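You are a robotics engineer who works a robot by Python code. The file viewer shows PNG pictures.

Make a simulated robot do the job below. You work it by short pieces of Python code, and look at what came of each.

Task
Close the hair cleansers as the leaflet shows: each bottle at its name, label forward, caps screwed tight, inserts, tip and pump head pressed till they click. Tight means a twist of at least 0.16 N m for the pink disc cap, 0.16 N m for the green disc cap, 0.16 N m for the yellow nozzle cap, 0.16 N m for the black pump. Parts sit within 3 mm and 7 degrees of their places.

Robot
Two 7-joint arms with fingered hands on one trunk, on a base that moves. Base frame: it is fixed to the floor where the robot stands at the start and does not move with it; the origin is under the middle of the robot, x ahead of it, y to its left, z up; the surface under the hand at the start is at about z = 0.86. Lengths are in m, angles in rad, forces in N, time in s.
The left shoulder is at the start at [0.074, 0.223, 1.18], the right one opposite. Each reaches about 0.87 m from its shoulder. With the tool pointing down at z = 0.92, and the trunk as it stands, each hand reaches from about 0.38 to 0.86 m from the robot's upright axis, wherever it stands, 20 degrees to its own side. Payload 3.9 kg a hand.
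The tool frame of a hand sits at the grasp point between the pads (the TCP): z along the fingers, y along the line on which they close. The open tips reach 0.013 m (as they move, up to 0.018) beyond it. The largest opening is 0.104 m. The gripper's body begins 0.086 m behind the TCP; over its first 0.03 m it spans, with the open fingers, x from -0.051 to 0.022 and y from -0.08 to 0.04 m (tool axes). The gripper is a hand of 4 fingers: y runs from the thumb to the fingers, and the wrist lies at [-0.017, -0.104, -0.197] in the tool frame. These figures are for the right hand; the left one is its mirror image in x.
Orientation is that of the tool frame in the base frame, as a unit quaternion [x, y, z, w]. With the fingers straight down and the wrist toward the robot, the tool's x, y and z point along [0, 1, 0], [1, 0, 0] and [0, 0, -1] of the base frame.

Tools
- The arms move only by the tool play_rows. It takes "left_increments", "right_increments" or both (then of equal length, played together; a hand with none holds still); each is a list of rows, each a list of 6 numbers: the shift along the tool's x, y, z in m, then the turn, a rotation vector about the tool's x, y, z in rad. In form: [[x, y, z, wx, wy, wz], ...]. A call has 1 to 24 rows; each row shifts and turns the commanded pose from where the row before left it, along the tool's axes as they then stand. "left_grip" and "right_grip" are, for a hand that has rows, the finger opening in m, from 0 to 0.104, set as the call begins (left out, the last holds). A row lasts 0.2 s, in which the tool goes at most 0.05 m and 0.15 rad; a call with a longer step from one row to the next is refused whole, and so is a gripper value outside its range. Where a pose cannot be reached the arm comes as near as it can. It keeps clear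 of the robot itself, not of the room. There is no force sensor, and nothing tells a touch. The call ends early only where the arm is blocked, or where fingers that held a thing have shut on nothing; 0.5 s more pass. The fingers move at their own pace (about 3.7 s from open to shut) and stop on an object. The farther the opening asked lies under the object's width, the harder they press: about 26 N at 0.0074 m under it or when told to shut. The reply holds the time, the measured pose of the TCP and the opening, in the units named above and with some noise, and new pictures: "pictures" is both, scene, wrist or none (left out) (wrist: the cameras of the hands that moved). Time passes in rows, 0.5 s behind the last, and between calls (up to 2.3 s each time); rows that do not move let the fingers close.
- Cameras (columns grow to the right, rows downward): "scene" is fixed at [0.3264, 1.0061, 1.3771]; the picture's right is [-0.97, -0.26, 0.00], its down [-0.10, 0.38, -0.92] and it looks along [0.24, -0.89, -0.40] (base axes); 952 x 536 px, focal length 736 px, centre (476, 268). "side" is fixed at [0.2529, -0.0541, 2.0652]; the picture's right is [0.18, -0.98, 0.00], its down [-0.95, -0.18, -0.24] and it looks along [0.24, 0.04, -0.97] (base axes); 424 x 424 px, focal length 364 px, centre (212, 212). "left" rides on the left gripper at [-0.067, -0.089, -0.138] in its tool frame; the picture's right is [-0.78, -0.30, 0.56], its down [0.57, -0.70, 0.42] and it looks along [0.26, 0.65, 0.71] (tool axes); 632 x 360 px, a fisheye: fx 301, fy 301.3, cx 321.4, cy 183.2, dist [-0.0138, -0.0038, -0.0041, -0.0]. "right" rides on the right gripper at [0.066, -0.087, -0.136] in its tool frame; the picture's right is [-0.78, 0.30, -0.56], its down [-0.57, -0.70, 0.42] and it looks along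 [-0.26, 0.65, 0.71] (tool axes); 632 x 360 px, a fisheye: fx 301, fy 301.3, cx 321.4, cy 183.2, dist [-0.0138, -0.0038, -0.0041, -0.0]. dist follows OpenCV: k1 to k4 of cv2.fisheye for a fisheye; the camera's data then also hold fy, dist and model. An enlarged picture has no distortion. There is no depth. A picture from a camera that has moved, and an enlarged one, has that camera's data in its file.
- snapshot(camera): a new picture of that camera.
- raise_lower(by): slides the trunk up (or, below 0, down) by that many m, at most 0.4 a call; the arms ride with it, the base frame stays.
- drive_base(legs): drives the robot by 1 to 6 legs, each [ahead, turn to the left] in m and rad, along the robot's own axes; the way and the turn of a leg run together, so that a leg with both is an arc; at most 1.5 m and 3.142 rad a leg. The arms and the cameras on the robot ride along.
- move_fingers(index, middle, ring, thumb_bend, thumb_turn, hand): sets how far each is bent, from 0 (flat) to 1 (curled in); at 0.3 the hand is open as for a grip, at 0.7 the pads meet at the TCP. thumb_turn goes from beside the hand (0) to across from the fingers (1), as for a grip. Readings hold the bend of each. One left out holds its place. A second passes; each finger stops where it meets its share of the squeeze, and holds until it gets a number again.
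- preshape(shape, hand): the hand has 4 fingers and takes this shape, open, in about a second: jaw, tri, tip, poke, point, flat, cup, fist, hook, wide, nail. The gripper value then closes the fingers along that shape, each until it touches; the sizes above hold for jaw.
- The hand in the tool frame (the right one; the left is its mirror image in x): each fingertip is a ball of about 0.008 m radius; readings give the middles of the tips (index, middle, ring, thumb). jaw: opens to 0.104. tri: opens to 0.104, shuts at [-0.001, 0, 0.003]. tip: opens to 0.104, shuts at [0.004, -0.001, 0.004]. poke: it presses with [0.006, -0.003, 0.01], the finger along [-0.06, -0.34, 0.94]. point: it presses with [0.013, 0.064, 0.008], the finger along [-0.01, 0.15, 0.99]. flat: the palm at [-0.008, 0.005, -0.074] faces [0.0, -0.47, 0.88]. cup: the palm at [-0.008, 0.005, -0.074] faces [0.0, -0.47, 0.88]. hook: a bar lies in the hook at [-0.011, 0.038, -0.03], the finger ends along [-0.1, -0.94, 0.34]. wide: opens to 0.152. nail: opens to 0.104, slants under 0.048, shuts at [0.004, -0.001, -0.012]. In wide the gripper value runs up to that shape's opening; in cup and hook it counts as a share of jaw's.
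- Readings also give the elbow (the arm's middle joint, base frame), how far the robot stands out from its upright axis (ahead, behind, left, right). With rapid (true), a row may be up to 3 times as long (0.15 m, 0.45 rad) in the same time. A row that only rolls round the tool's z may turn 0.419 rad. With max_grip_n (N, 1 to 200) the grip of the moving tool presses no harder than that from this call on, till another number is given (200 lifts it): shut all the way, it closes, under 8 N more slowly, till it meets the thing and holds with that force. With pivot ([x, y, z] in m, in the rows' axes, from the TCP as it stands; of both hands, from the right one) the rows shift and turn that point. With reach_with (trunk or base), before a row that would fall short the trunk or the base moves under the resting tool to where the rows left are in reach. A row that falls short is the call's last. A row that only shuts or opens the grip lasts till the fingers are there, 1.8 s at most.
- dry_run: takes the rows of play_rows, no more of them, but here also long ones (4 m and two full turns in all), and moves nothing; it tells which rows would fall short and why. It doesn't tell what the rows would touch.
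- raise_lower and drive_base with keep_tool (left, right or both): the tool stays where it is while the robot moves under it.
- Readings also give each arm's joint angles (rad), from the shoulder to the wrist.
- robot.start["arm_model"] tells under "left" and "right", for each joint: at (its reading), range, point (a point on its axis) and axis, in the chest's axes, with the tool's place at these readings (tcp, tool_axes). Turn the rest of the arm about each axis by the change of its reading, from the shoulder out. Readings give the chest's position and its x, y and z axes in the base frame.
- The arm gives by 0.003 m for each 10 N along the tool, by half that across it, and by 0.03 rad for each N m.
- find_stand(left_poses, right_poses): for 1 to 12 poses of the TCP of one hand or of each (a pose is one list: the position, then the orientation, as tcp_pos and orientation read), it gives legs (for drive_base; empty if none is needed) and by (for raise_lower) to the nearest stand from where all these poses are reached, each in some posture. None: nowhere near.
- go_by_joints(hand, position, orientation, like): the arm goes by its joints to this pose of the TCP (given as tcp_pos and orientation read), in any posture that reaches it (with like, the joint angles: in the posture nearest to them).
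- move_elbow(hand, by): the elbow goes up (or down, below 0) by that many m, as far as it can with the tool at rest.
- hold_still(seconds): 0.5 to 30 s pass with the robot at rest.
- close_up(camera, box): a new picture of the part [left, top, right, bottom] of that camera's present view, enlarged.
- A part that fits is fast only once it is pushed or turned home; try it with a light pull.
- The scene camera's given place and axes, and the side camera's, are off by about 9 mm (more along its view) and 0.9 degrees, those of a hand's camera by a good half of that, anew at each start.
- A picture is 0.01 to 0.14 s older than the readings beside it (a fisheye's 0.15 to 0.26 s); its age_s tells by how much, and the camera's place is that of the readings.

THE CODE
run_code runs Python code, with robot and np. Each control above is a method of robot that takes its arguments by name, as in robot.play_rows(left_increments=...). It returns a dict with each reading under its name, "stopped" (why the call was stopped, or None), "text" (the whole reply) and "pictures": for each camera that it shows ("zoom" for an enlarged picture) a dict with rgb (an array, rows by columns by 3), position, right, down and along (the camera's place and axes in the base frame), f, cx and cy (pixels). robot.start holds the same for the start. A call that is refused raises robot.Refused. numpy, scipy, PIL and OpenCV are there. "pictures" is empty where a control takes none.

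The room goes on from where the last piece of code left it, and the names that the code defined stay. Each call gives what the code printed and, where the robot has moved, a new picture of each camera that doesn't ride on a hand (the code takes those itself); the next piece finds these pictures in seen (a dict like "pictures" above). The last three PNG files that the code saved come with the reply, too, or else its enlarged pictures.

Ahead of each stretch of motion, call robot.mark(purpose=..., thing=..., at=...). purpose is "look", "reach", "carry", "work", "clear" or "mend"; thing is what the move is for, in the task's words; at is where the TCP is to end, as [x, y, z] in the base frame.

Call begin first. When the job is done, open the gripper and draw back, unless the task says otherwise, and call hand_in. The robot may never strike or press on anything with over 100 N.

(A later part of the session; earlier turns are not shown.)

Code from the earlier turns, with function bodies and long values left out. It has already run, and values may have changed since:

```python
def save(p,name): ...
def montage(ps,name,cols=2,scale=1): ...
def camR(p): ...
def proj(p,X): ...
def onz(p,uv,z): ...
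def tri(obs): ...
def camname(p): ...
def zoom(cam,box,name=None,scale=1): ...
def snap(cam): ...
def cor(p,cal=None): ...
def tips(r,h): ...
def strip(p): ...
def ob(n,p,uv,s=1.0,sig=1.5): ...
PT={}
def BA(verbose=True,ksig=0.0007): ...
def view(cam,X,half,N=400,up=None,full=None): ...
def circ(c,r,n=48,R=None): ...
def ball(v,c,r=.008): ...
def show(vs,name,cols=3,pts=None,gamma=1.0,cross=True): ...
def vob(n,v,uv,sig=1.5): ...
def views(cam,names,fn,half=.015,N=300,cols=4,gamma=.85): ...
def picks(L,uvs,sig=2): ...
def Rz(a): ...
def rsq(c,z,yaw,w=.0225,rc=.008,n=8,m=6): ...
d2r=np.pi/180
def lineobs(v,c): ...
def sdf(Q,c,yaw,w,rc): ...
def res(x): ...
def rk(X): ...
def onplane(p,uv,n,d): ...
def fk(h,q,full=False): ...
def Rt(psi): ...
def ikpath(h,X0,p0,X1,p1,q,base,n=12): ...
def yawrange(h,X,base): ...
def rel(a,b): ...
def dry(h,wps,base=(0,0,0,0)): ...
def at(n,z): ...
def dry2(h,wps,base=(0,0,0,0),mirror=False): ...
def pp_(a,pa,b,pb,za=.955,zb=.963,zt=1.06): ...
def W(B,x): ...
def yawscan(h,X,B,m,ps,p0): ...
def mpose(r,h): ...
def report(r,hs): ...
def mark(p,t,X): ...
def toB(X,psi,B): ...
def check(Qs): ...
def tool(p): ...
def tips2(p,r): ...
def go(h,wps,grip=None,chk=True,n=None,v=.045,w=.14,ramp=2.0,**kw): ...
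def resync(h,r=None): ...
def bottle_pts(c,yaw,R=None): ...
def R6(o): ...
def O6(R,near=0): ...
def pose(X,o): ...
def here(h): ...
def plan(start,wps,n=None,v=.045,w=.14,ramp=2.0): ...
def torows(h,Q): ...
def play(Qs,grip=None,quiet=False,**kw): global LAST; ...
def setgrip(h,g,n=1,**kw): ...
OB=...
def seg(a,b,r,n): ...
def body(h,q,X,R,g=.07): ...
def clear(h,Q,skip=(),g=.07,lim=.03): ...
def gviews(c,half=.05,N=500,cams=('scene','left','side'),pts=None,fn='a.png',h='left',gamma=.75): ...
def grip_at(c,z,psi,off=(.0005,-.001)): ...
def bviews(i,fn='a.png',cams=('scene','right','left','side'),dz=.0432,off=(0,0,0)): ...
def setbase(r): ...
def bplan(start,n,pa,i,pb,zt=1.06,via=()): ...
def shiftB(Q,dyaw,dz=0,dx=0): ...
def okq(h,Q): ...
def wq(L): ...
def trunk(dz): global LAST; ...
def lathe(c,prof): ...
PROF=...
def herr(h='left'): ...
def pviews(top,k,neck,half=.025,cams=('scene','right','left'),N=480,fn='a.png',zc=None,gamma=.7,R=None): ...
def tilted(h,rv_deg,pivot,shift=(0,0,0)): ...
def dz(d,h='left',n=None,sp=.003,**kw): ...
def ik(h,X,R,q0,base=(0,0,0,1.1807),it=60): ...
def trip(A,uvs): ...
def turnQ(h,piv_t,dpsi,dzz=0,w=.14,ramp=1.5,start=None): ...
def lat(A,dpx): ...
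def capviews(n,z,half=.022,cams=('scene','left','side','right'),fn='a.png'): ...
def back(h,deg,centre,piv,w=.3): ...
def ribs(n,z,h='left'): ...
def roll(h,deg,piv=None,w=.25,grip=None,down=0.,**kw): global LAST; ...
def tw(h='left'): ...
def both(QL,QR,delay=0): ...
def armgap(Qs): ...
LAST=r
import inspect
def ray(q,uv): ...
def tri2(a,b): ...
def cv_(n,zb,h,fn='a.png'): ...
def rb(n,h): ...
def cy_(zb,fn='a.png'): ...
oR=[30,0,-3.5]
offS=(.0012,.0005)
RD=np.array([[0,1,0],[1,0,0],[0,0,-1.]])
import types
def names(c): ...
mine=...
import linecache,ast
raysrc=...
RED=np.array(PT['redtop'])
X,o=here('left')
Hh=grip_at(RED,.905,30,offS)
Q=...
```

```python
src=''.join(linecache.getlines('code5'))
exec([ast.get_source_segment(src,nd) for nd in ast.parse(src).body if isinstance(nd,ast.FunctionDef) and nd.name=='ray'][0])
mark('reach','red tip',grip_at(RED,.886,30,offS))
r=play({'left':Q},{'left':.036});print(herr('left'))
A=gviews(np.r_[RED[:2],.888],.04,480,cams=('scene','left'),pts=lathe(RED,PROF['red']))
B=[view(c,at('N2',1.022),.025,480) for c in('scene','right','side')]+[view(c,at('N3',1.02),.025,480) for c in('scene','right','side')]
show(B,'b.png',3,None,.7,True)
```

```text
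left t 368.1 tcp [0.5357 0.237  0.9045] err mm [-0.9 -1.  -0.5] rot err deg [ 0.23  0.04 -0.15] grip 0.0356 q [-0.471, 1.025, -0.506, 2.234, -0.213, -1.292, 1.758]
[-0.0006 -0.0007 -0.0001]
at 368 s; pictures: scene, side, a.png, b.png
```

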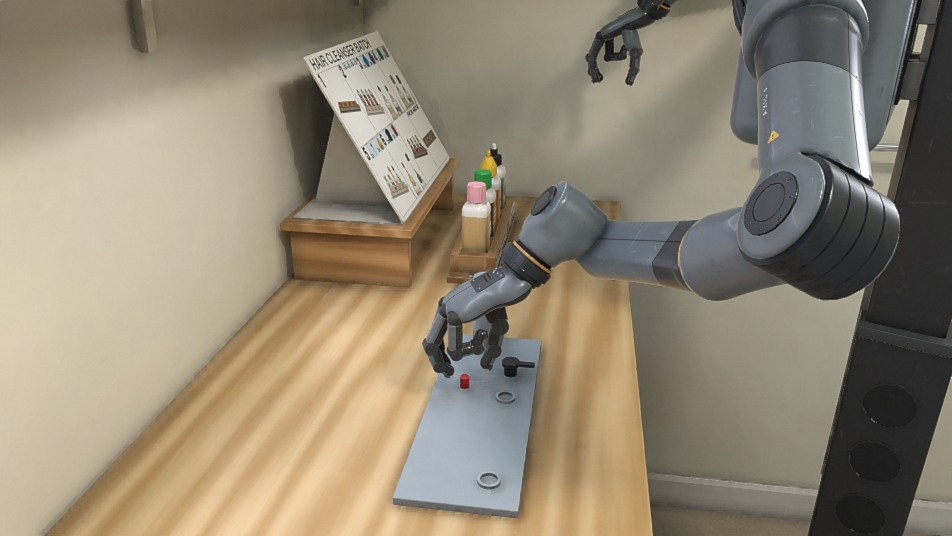

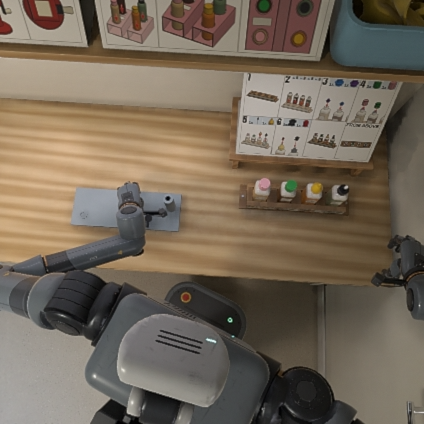

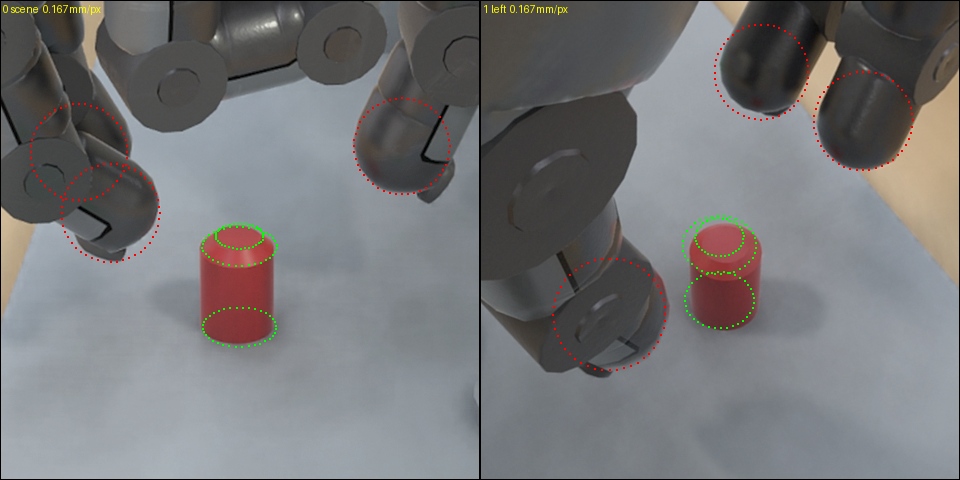

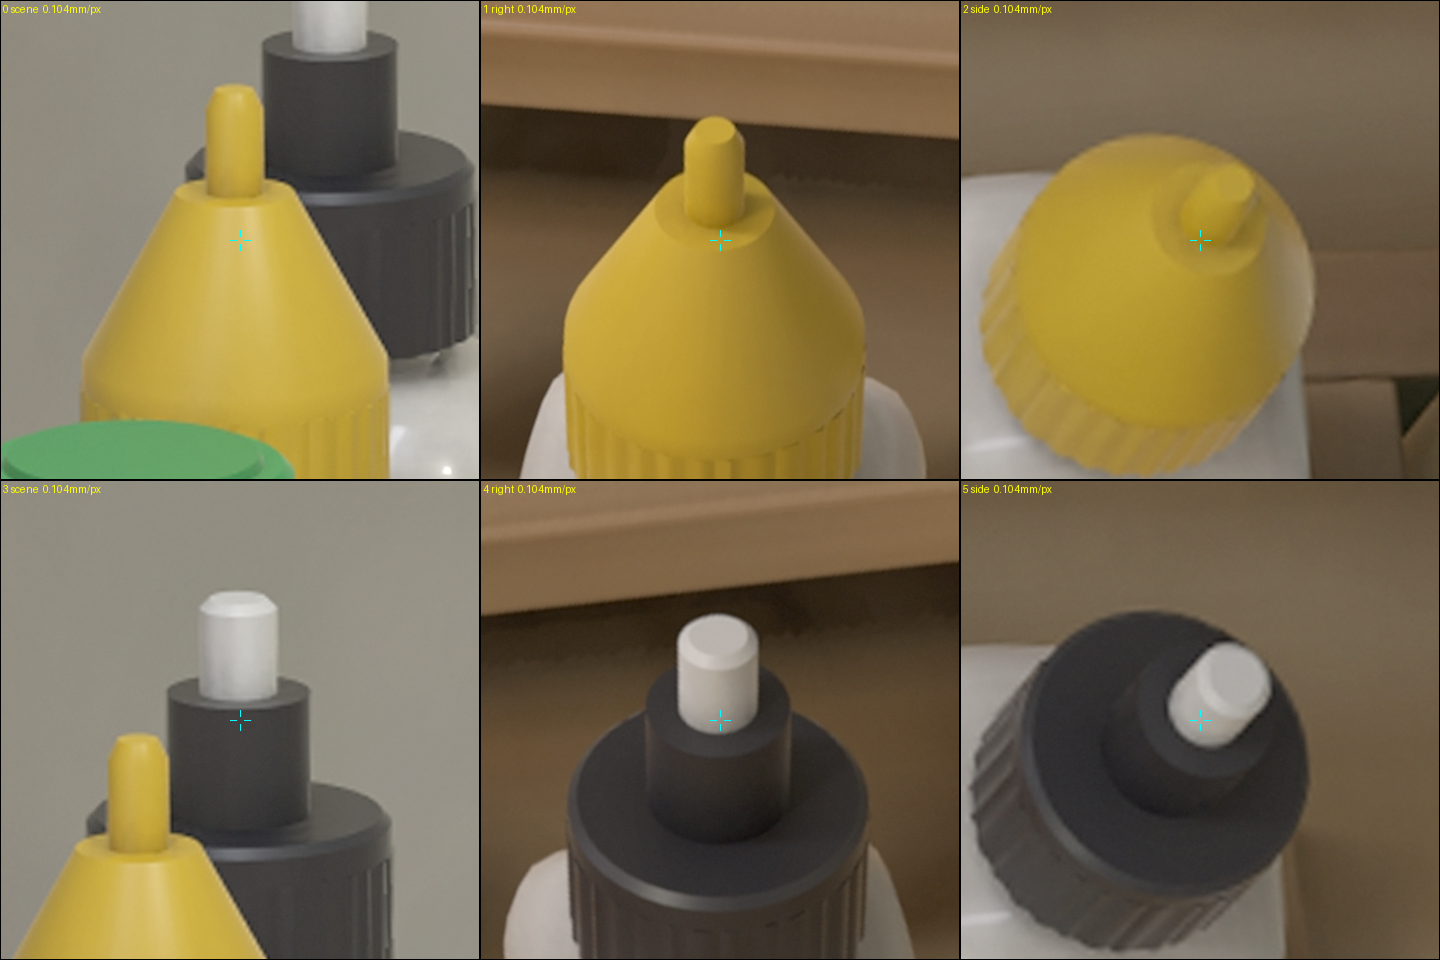

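```python
PT['spout']=trip(B[:3],[(235,88),(234.5,130),(273,183)]);PT['stem']=trip(B[3:],[(238,117),(237.5,155),(279,193)])
print(PT['spout'],PT['stem'],LAST['left_elbow'])
d=lat(A,[-2.5,5]);e=herr('left');cor_=d-np.r_[e[:2],0];print(cor_)
X,o=here('left');G=np.r_[X[:2],.8862]+cor_
r=go('left',[(G,o,0,.006)],grip=.024)
A=gviews(np.r_[RED[:2],.884],.03,480,cams=('scene','left'),pts=lathe(RED,PROF['red']),fn='b.png')
```

```text
tri [ 0.6466 -0.3117  1.0381] [0.38 0.56 0.21]
tri [ 0.6558 -0.3913  1.0329] [0.29 0.67 0.46]
[ 0.6466 -0.3117  1.0381] [ 0.6558 -0.3913  1.0329] [0.1995, 0.4354, 1.1919]
offset mm [ 0.62 -0.68] res [-0.  0.]
[0.0013 0.     0.    ]
left t 369.7 tcp [0.5367 0.2372 0.8859] err mm [-1.2 -0.8 -0.3] rot err deg [ 0.23  0.04 -0.15] grip 0.0235 q [-0.454, 0.995, -0.536, 2.173, -0.241, -1.258, 1.768]
at 370 s; pictures: scene, side, b.png
```

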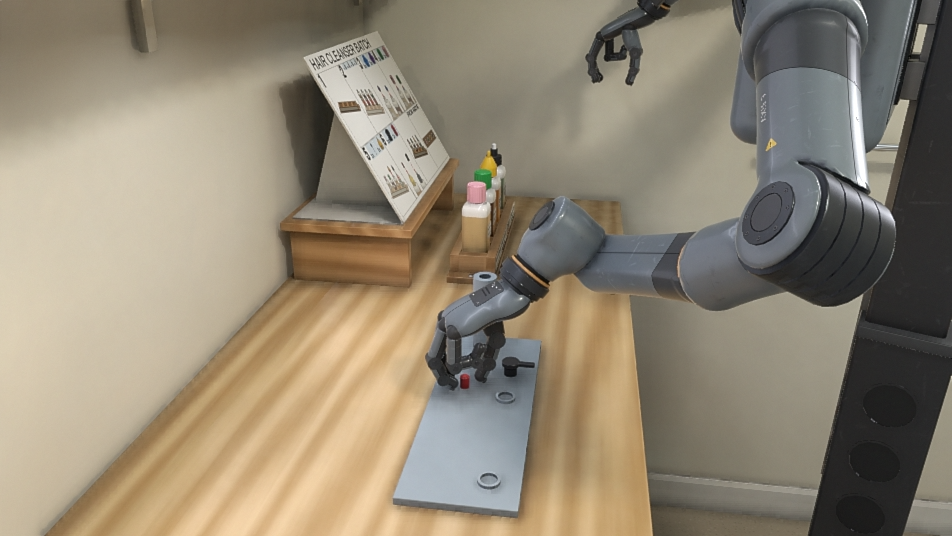

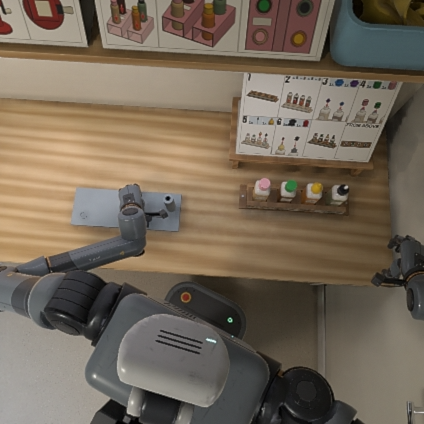

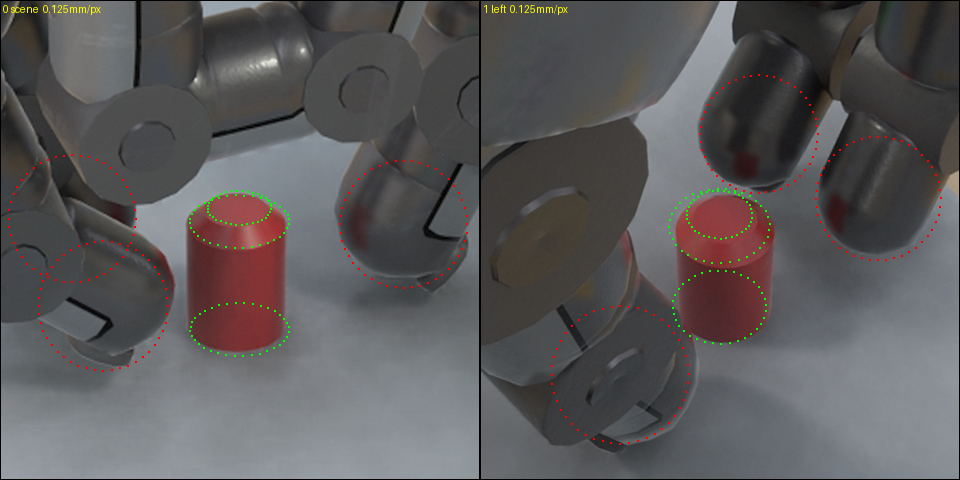

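```python
X,o=here('left')
r=play({'left':np.array([np.r_[X-[0,0,.0014],o]]*4)},{'left':0},max_grip_n=12);print(r['left_fingertips'])
A=gviews(np.r_[RED[:2],.884],.03,480,cams=('scene','left'),pts=lathe(RED,PROF['red']))
```

```text
left t 371.0 tcp [0.5367 0.2379 0.8851] err mm [-1.2 -0.1  0.3] rot err deg [ 0.03  0.15 -0.15] grip 0.0047 q [-0.454, 0.993, -0.538, 2.169, -0.243, -1.257, 1.768]
[[-0.0068, 0.0058, 0.004], [0.0117, 0.0089, 0.0031], [0.0298, -0.0068, -0.0561], [-0.0003, -0.0104, 0.0023]]
at 371 s; pictures: scene, side, a.png
```

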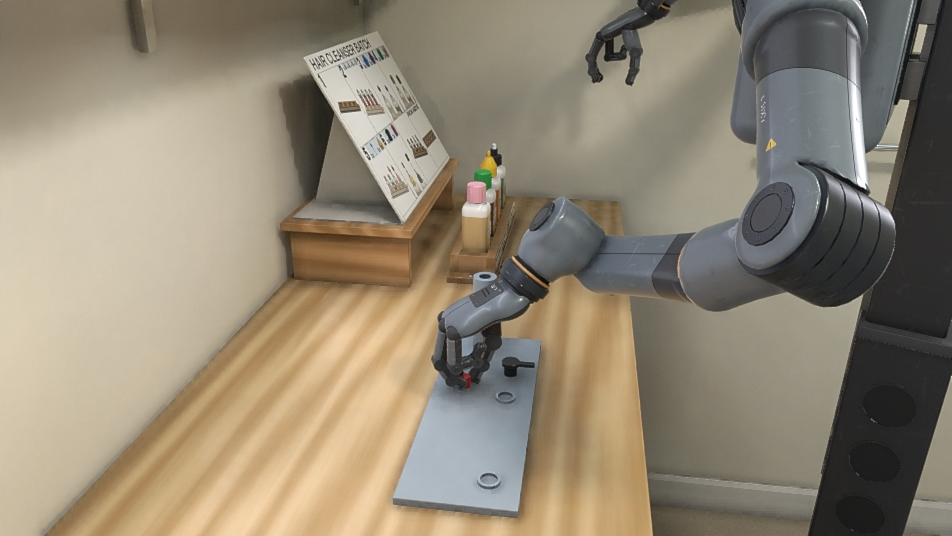

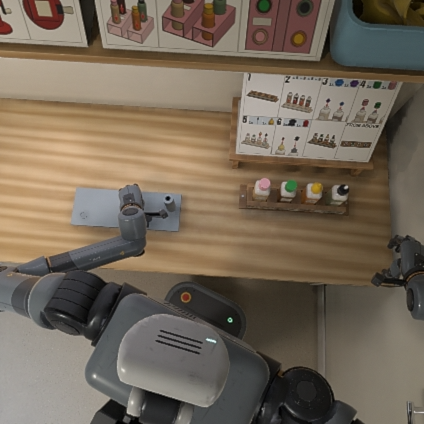

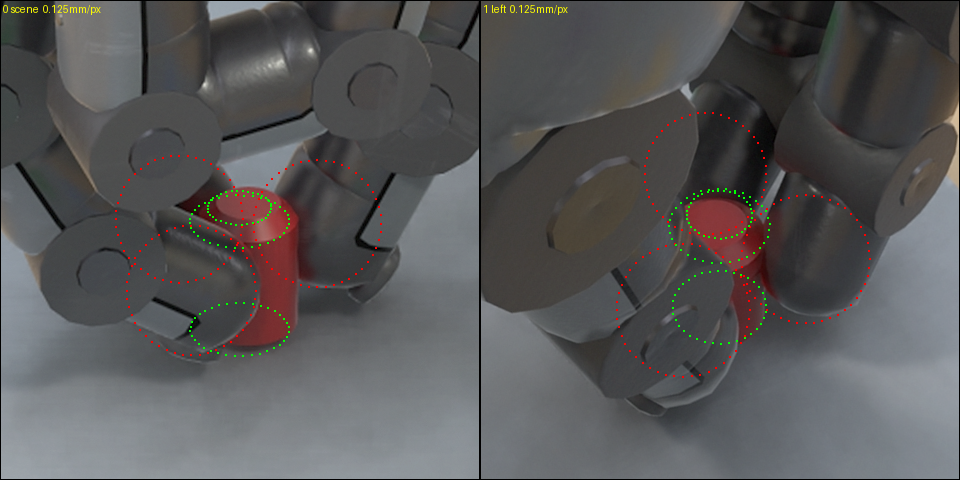

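```python
SP=np.array(PT['spout']);oP=[5,0,-3.5]
X,o=here('left');H=grip_at(SP,1.0565,5,(.0015,0))+[.0012,.0008,0]
Q=plan(here('left'),[(X+[0,0,.04],o,.02,.015),(np.array([.565,.22,1.015]),o,.04),(np.array([.625,0,1.085]),[20,0,-3.5],.06),(np.r_[H[:2],1.09],oP,.02),(H,oP,0,.01)])
print(len(Q),okq('left',Q),clear('left',Q,skip=('red',),g=.006));assert check({'left':Q})
mark('carry','red tip',H-[0,0,.015])
r=play({'left':Q});print(herr('left'),r['left_fingertips'],r['left_elbow'])
OB.pop('red',None)
A=[view(c,np.r_[SP[:2],1.042],.022,480) for c in('scene','left','right')]
show(A,'a.png',3,lathe(np.r_[SP[:2],1.0565+.0039],PROF['red'])+[circ(SP,.002)],.7,False)
```

```text
21 ok {'head': (0.03, 'thumb', 0), 'table': (0.011, 'thumb', 0), 'N2': (0.004, 'thumb', 20)}
left t 375.7 tcp [ 0.6476 -0.3134  1.0567] err mm [-0.3 -1.   0.2] rot err deg [ 0.1  -0.15 -0.13] grip 0.0037 q [1.185, 0.026, -1.21, 1.171, 0.403, -1.614, 1.676]
[ 0.0002 -0.001   0.0009] [[-0.0071, 0.0049, 0.0038], [0.0108, 0.0074, 0.004], [0.0299, -0.0043, -0.0647], [-0.0003, -0.0104, 0.0023]] [0.463, 0.0347, 1.2325]
at 376 s; pictures: scene, side, a.png
```

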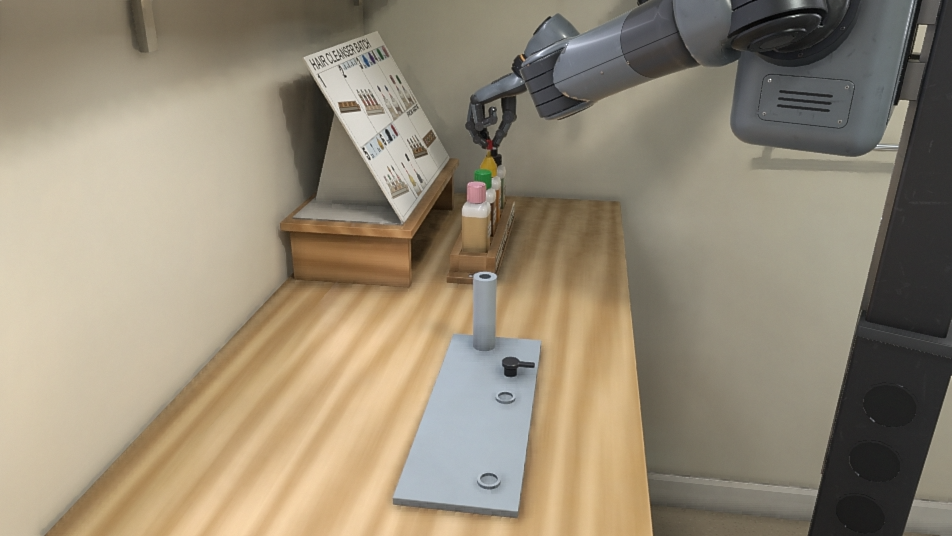

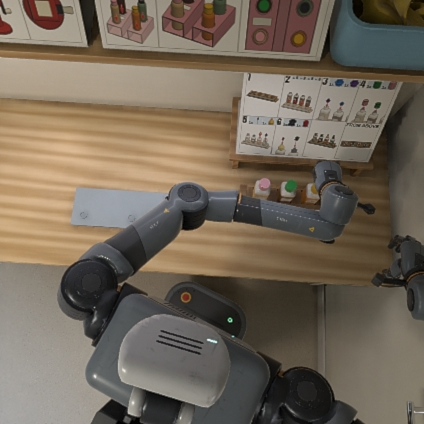

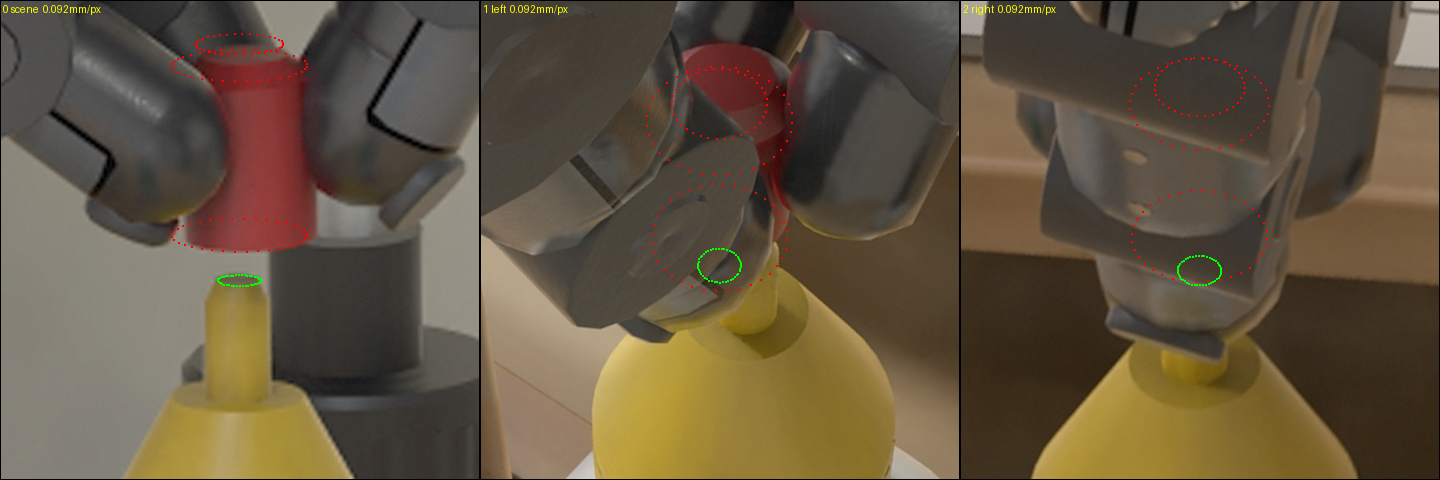

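```python
A=[view(c,np.r_[SP[:2],1.045],.018,720) for c in('scene','left')]
show(A,'a.png',2,None,.55,False)
print([v['right'].round(3) for v in A],[v['along'].round(3) for v in A])
```

```text
[array([-0.971, -0.24 ,  0.   ]), array([ 0.684, -0.729,  0.   ])] [array([ 0.233, -0.942, -0.243]), array([ 0.459,  0.431, -0.777])]
at 376 s; pictures: a.png
```

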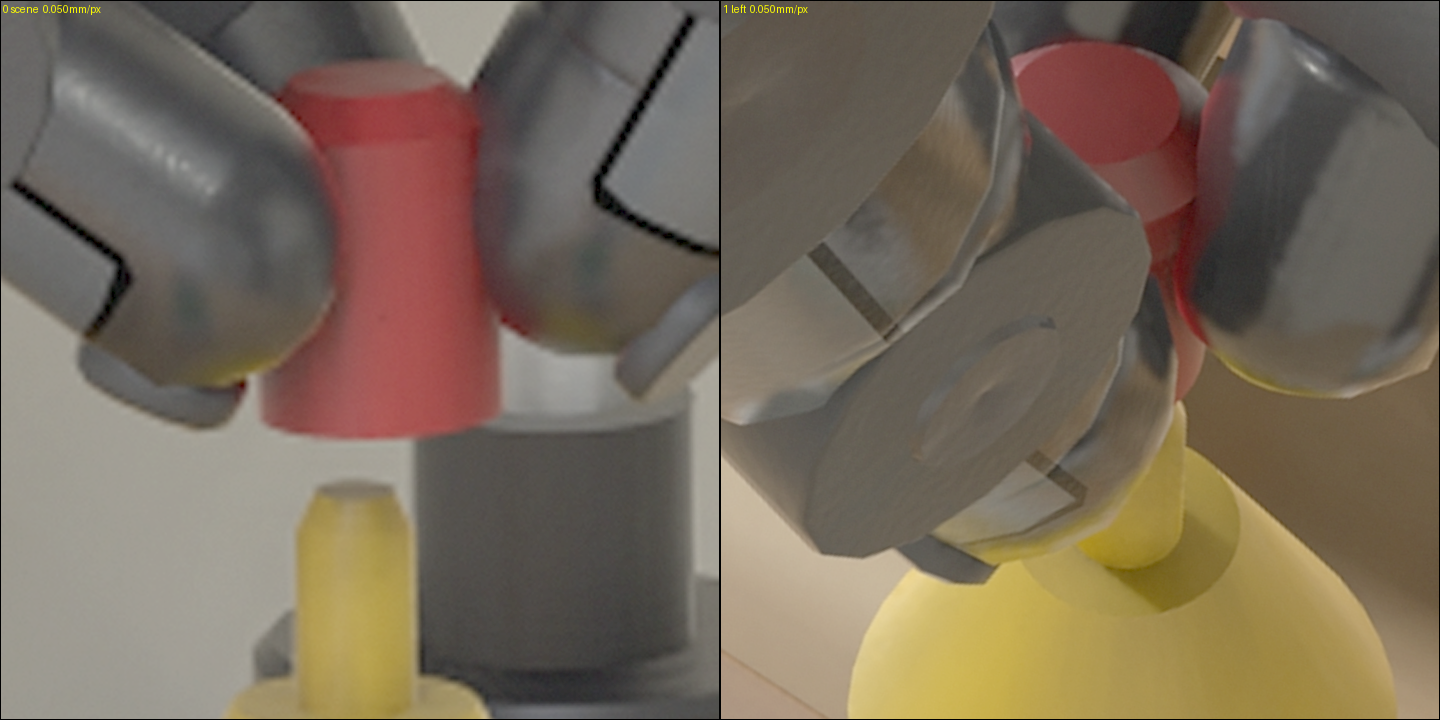

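```python
ob=lat(A,[26,-46.6]);tt=lat(A,[-13,12.2]);ax=tt+[0,0,.0178];ax/=np.linalg.norm(ax);rv=np.cross(ax,[0,0,1])/d2r;print(rv)
X1,o1=tilted('left',rv,np.r_[SP[:2],1.0425]+ob,-ob);print(X1,o1)
r=go('left',[(X1-[0,0,.0032],o1,0,.0025)],ramp=1);print(herr('left'))
A=[view(c,np.r_[SP[:2],1.042],.018,720) for c in('scene','left')]
show(A,'a.png',2,None,.55,False)
```

```text
offset mm [-1.73  1.57] res [0. 0.]
offset mm [ 0.71 -0.17] res [-0.  0.]
[-0.5433 -2.2877  0.    ]
[ 0.6491 -0.3138  1.0566] [ 4.9856 -0.7405 -5.7318]
left t 376.6 tcp [ 0.6487 -0.3145  1.0538] err mm [-0.4 -0.7  0.4] rot err deg [-0.09  0.32 -0.08] grip 0.0037 q [1.175, 0.028, -1.229, 1.176, 0.37, -1.599, 1.702]
[-0.0011 -0.0004 -0.0004]
at 377 s; pictures: scene, side, a.png
```

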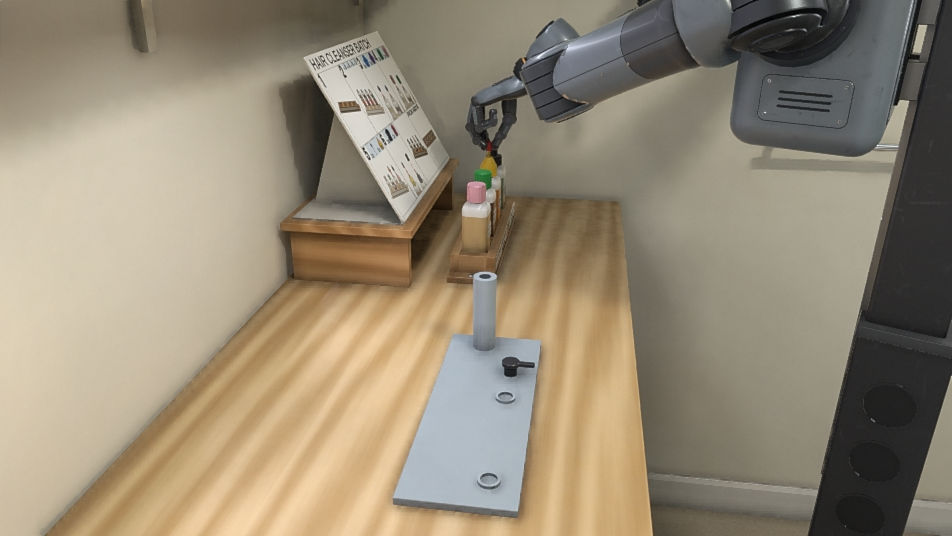

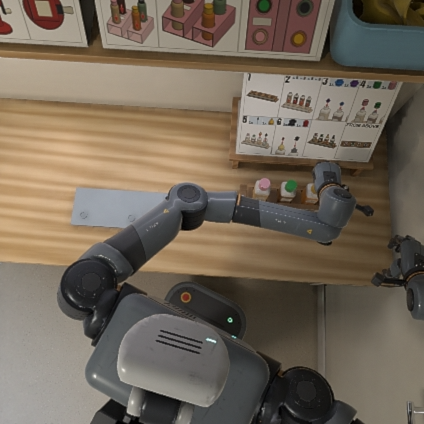

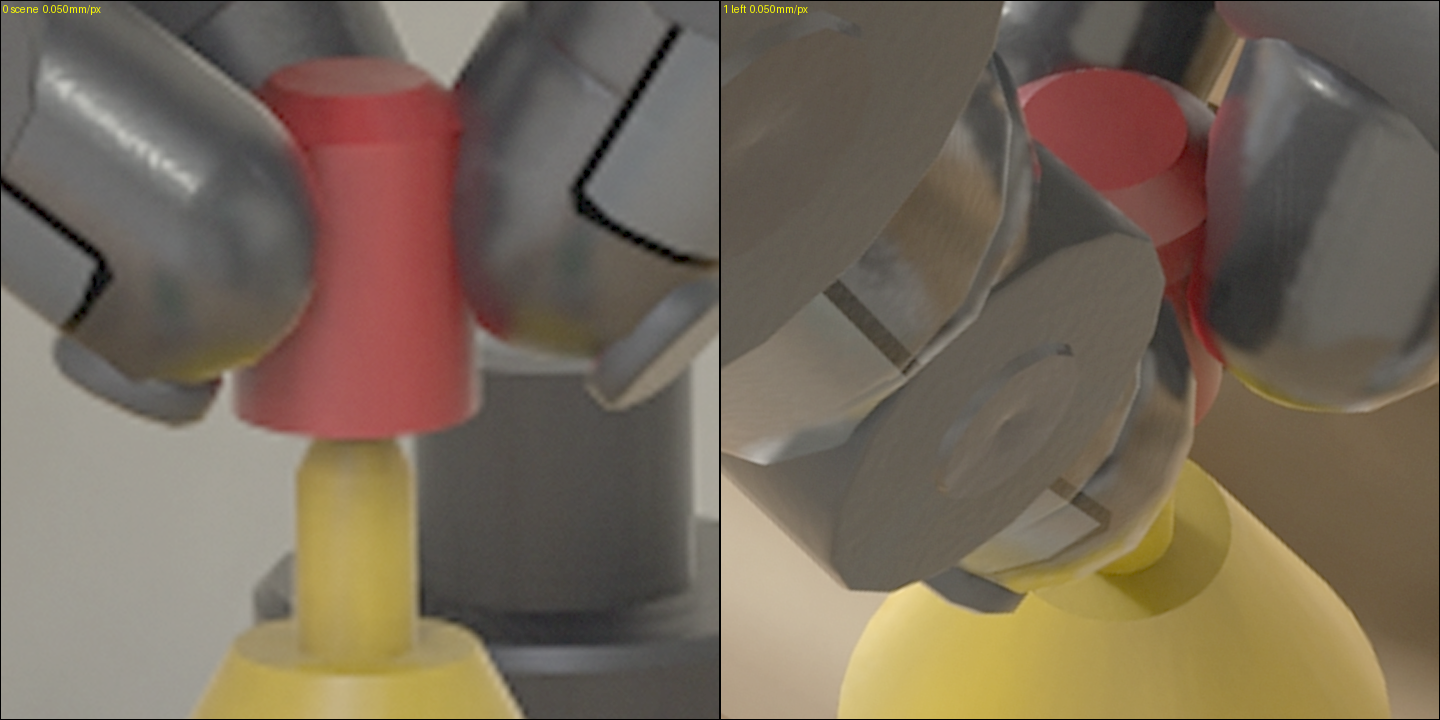

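```python
ob=lat(A,[1,-18]);X,o=here('left');X1=X-ob
r=go('left',[(X1-[0,0,.0005],o,.0003,.0015),(X1-[0,0,.012],o,0,.003)],ramp=1);print(herr('left'),r['left_fingertips'])
def rv_(fn='a.png',z=1.034):
    A=[view(c,np.r_[SP[:2],z],.02,560) for c in('scene','left')]
    if fn: show(A,fn,2,None,.55,False)
    return A
A=rv_()
```

```text
offset mm [-0.29  0.95] res [0. 0.]
left t 378.1 tcp [ 0.6468 -0.3155  1.0444] err mm [-2.6 -0.7  3. ] rot err deg [-0.06 -0.16 -0.24] grip 0.0041 q [1.166, 0.017, -1.241, 1.154, 0.356, -1.58, 1.71]
[-0.0014 -0.0014  0.0031] [[-0.0071, 0.0049, 0.0038], [0.0116, 0.0079, 0.0031], [0.0299, -0.0043, -0.0647], [-0.0003, -0.0104, 0.0023]]
at 378 s; pictures: scene, side, a.png
```

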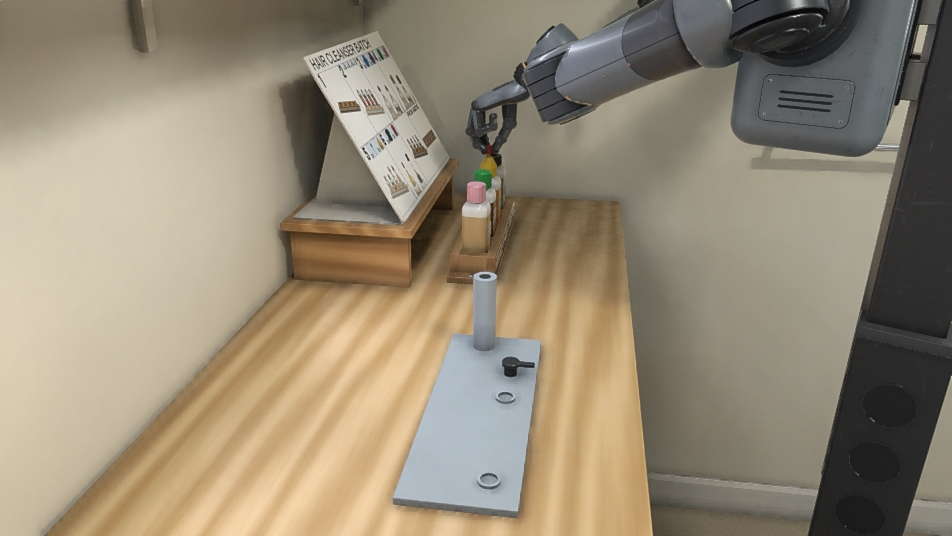

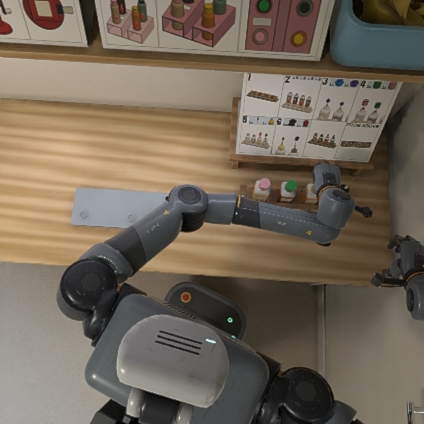

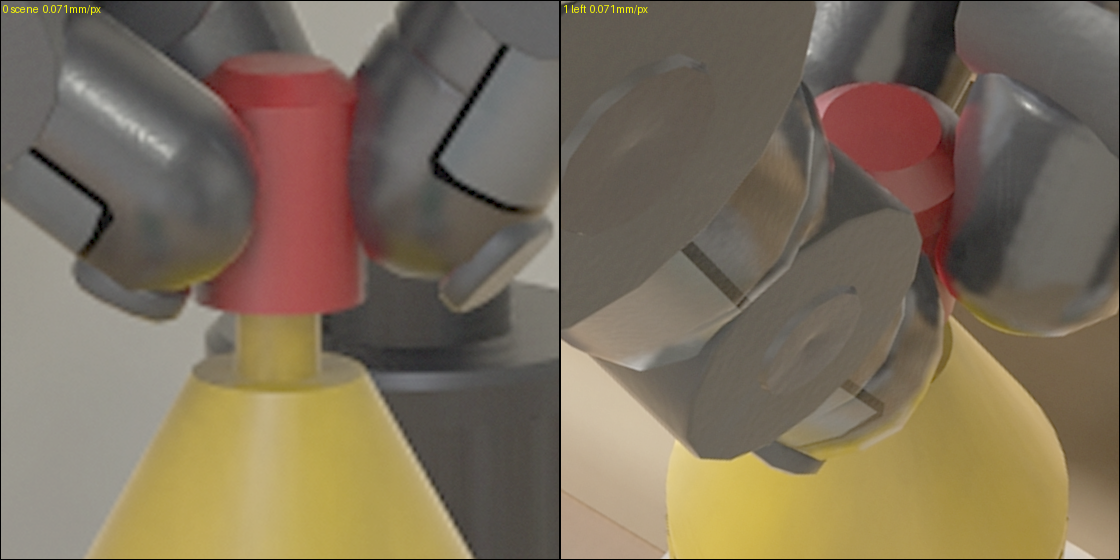

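```python
mark('work','red tip',here('left')[0]-[0,0,.005])
r=dz(-.005,sp=.002,max_grip_n=18)
A=rv_()
```

```text
left t 379.1 tcp [ 0.6476 -0.3156  1.0422] err mm [-1.8 -0.8  5.8] rot err deg [-0.06 -0.16 -0.24] grip 0.0032 q [1.161, 0.014, -1.246, 1.147, 0.351, -1.573, 1.712]
   cmd z 1.0364 cam err [-2.3 -1.3  4.7] [[-0.0069, 0.0056, 0.002], [0.0116, 0.0079, 0.0031], [0.0299, -0.0043, -0.0647], [-0.001, -0.01, 0.002]]
at 379 s; pictures: scene, side, a.png
```

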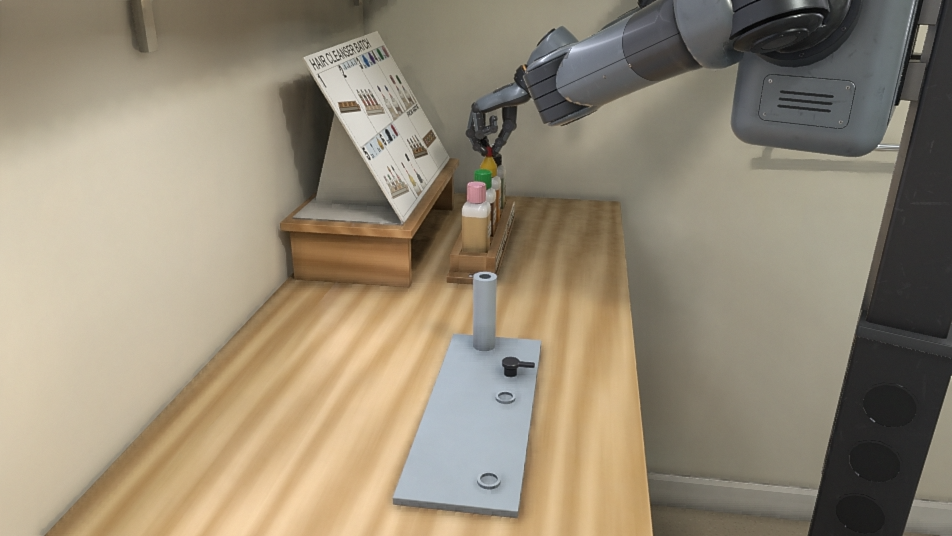

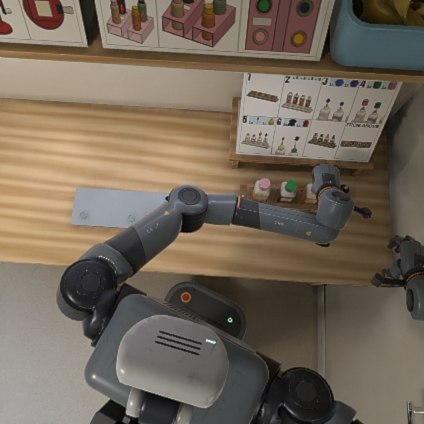

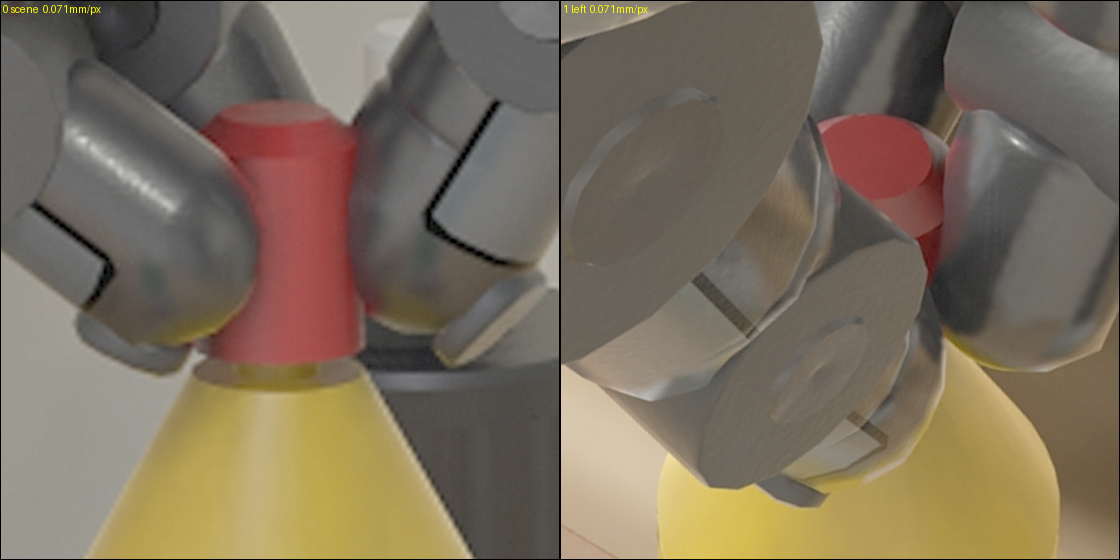

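```python
r=dz(-.004,sp=.002)
A=rv_()
```

```text
left t 380.1 tcp [ 0.6469 -0.3156  1.0392] err mm [-2.5 -0.8  6.8] rot err deg [-0.14 -0.41 -0.08] grip 0.004 q [1.157, 0.01, -1.25, 1.14, 0.347, -1.566, 1.716]
   cmd z 1.0324 cam err [-2.4 -1.8  6.2] [[-0.0069, 0.0056, 0.002], [0.0116, 0.0079, 0.0031], [0.0299, -0.0043, -0.0647], [-0.0013, -0.0099, 0.0024]]
at 380 s; pictures: scene, side, a.png
```

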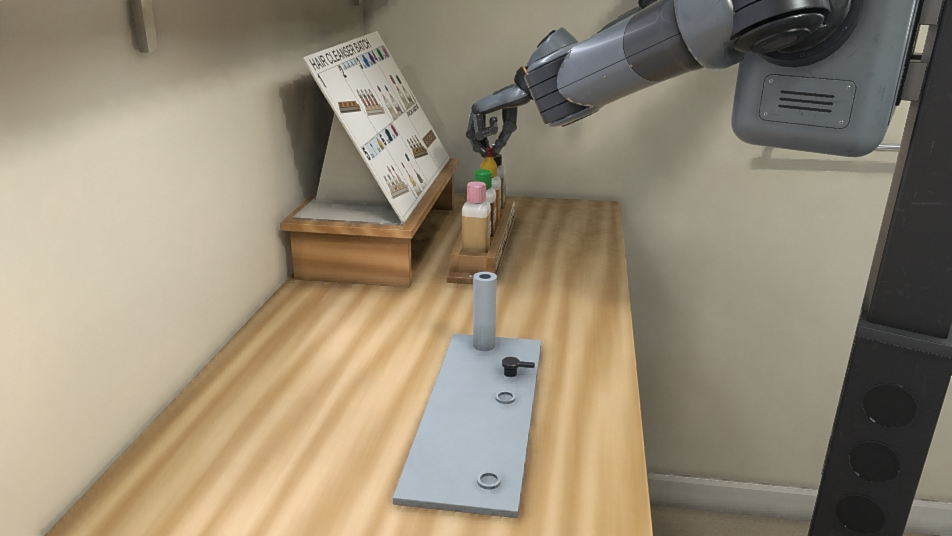

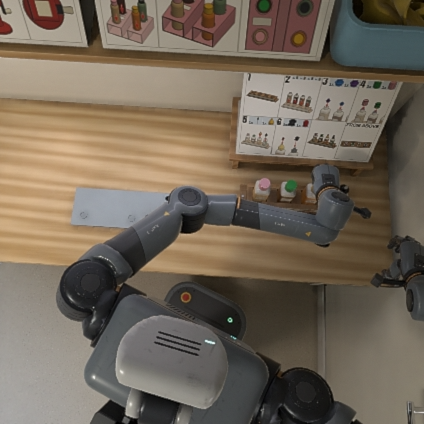

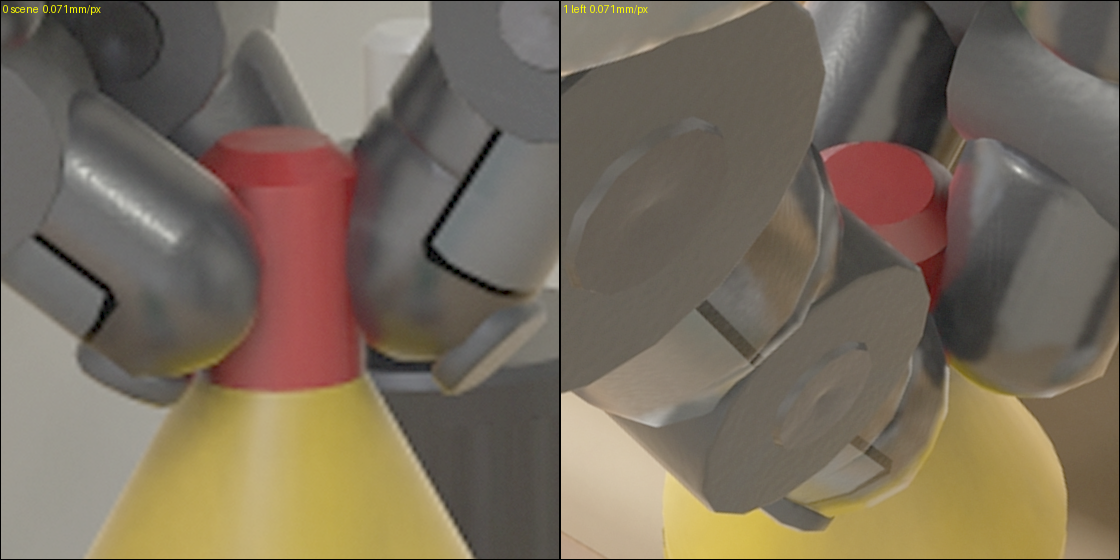

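```python
r=dz(-.0025,sp=.002)
A=rv_(None)
X,o=here('left')
r=go('left',[(X+[-.001,0,.0135],o,0,.004)],ramp=1,chk=False);print(herr('left'))
B=rv_(None)
show([A[0],B[0]],'a.png',2,None,.55,False)
```

```text
left t 380.9 tcp [ 0.647  -0.3156  1.0389] err mm [-2.4 -0.8  9. ] rot err deg [-0.12 -0.57 -0.24] grip 0.0038 q [1.157, 0.01, -1.251, 1.14, 0.344, -1.564, 1.716]
   cmd z 1.0299 cam err [-1.3 -0.4  8.3] [[-0.0069, 0.0056, 0.002], [0.0116, 0.0079, 0.0031], [0.0299, -0.0043, -0.0647], [-0.0013, -0.0099, 0.0024]]
left t 382.3 tcp [ 0.6462 -0.3158  1.0419] err mm [-2.2 -1.  -1.5] rot err deg [ 0.01  0.08 -0.23] grip 0.0033 q [1.159, 0.016, -1.237, 1.155, 0.351, -1.58, 1.709]
[ 0.0001 -0.002  -0.0006]
at 382 s; pictures: scene, side, a.png
```

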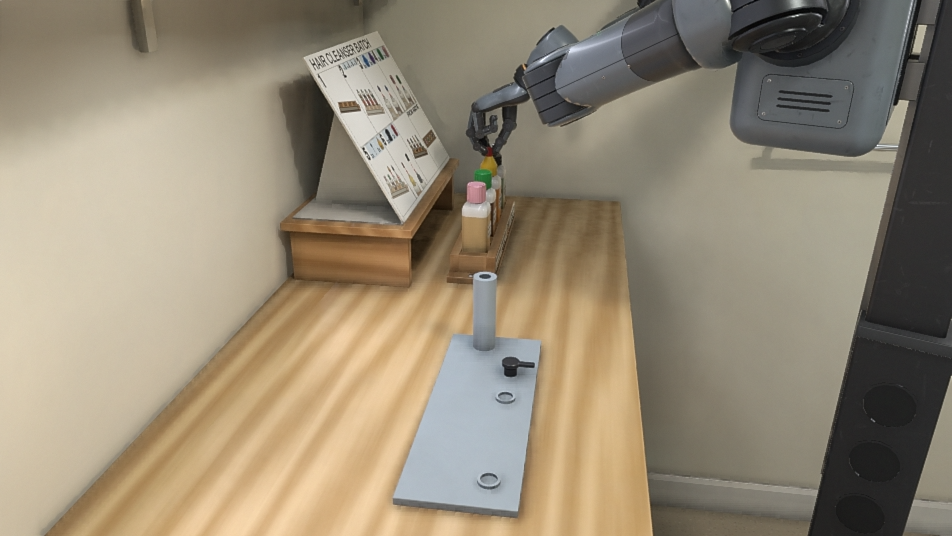

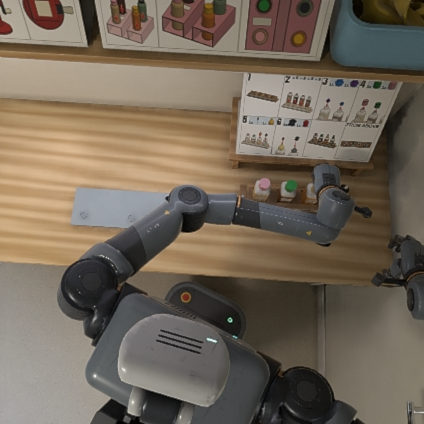

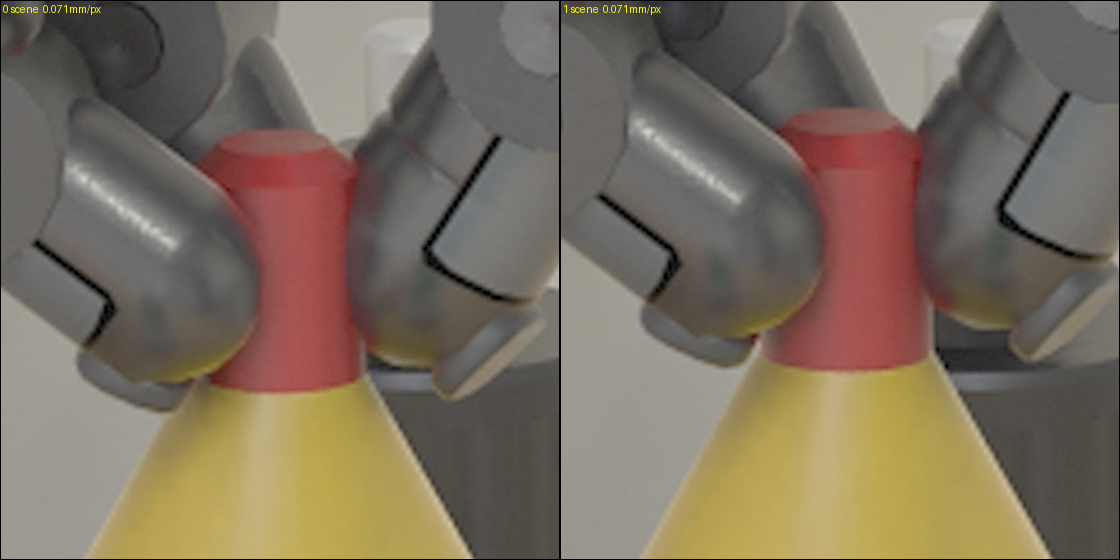

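```python
r=dz(-.0025,sp=.002)
mark('clear','red tip',at('N2',1.09))
r=setgrip('left',.036)
HD=np.array(PT['headtop'])
A=[view('scene',HD+[-.008,0,-.008],.032,640),view('side',HD+[-.008,0,-.004],.032,640)]
show(A,'a.png',2,None,.55,False)
zoom('side',[300,112,384,164],'b.png')
```

```text
left t 383.4 tcp [ 0.6474 -0.3159  1.0409] err mm [-1.  -1.1 -0. ] rot err deg [ 0.01  0.08 -0.23] grip 0.0025 q [1.155, 0.014, -1.239, 1.154, 0.349, -1.578, 1.71]
   cmd z 1.0409 cam err [-0.9 -1.5 -0.6] [[-0.0067, 0.0049, 0.0047], [0.0116, 0.0079, 0.0031], [0.0299, -0.0043, -0.0647], [-0.0005, -0.0108, 0.0018]]
left t 384.9 tcp [ 0.6471 -0.3161  1.041 ] err mm [-1.3 -1.3  0.1] rot err deg [ 0.01  0.08 -0.23] grip 0.0366 q [1.157, 0.014, -1.239, 1.154, 0.349, -1.578, 1.71]
  tips [[-0.0091, 0.0269, 0.0047], [0.0113, 0.0269, 0.0041], [0.0298, -0.0072, -0.0551], [-0.0001, -0.0261, 0.0028]] [0.56, 0.56, 0.95, 0.56, 1.0]
at 385 s; pictures: scene, side, a.png, b.png
```

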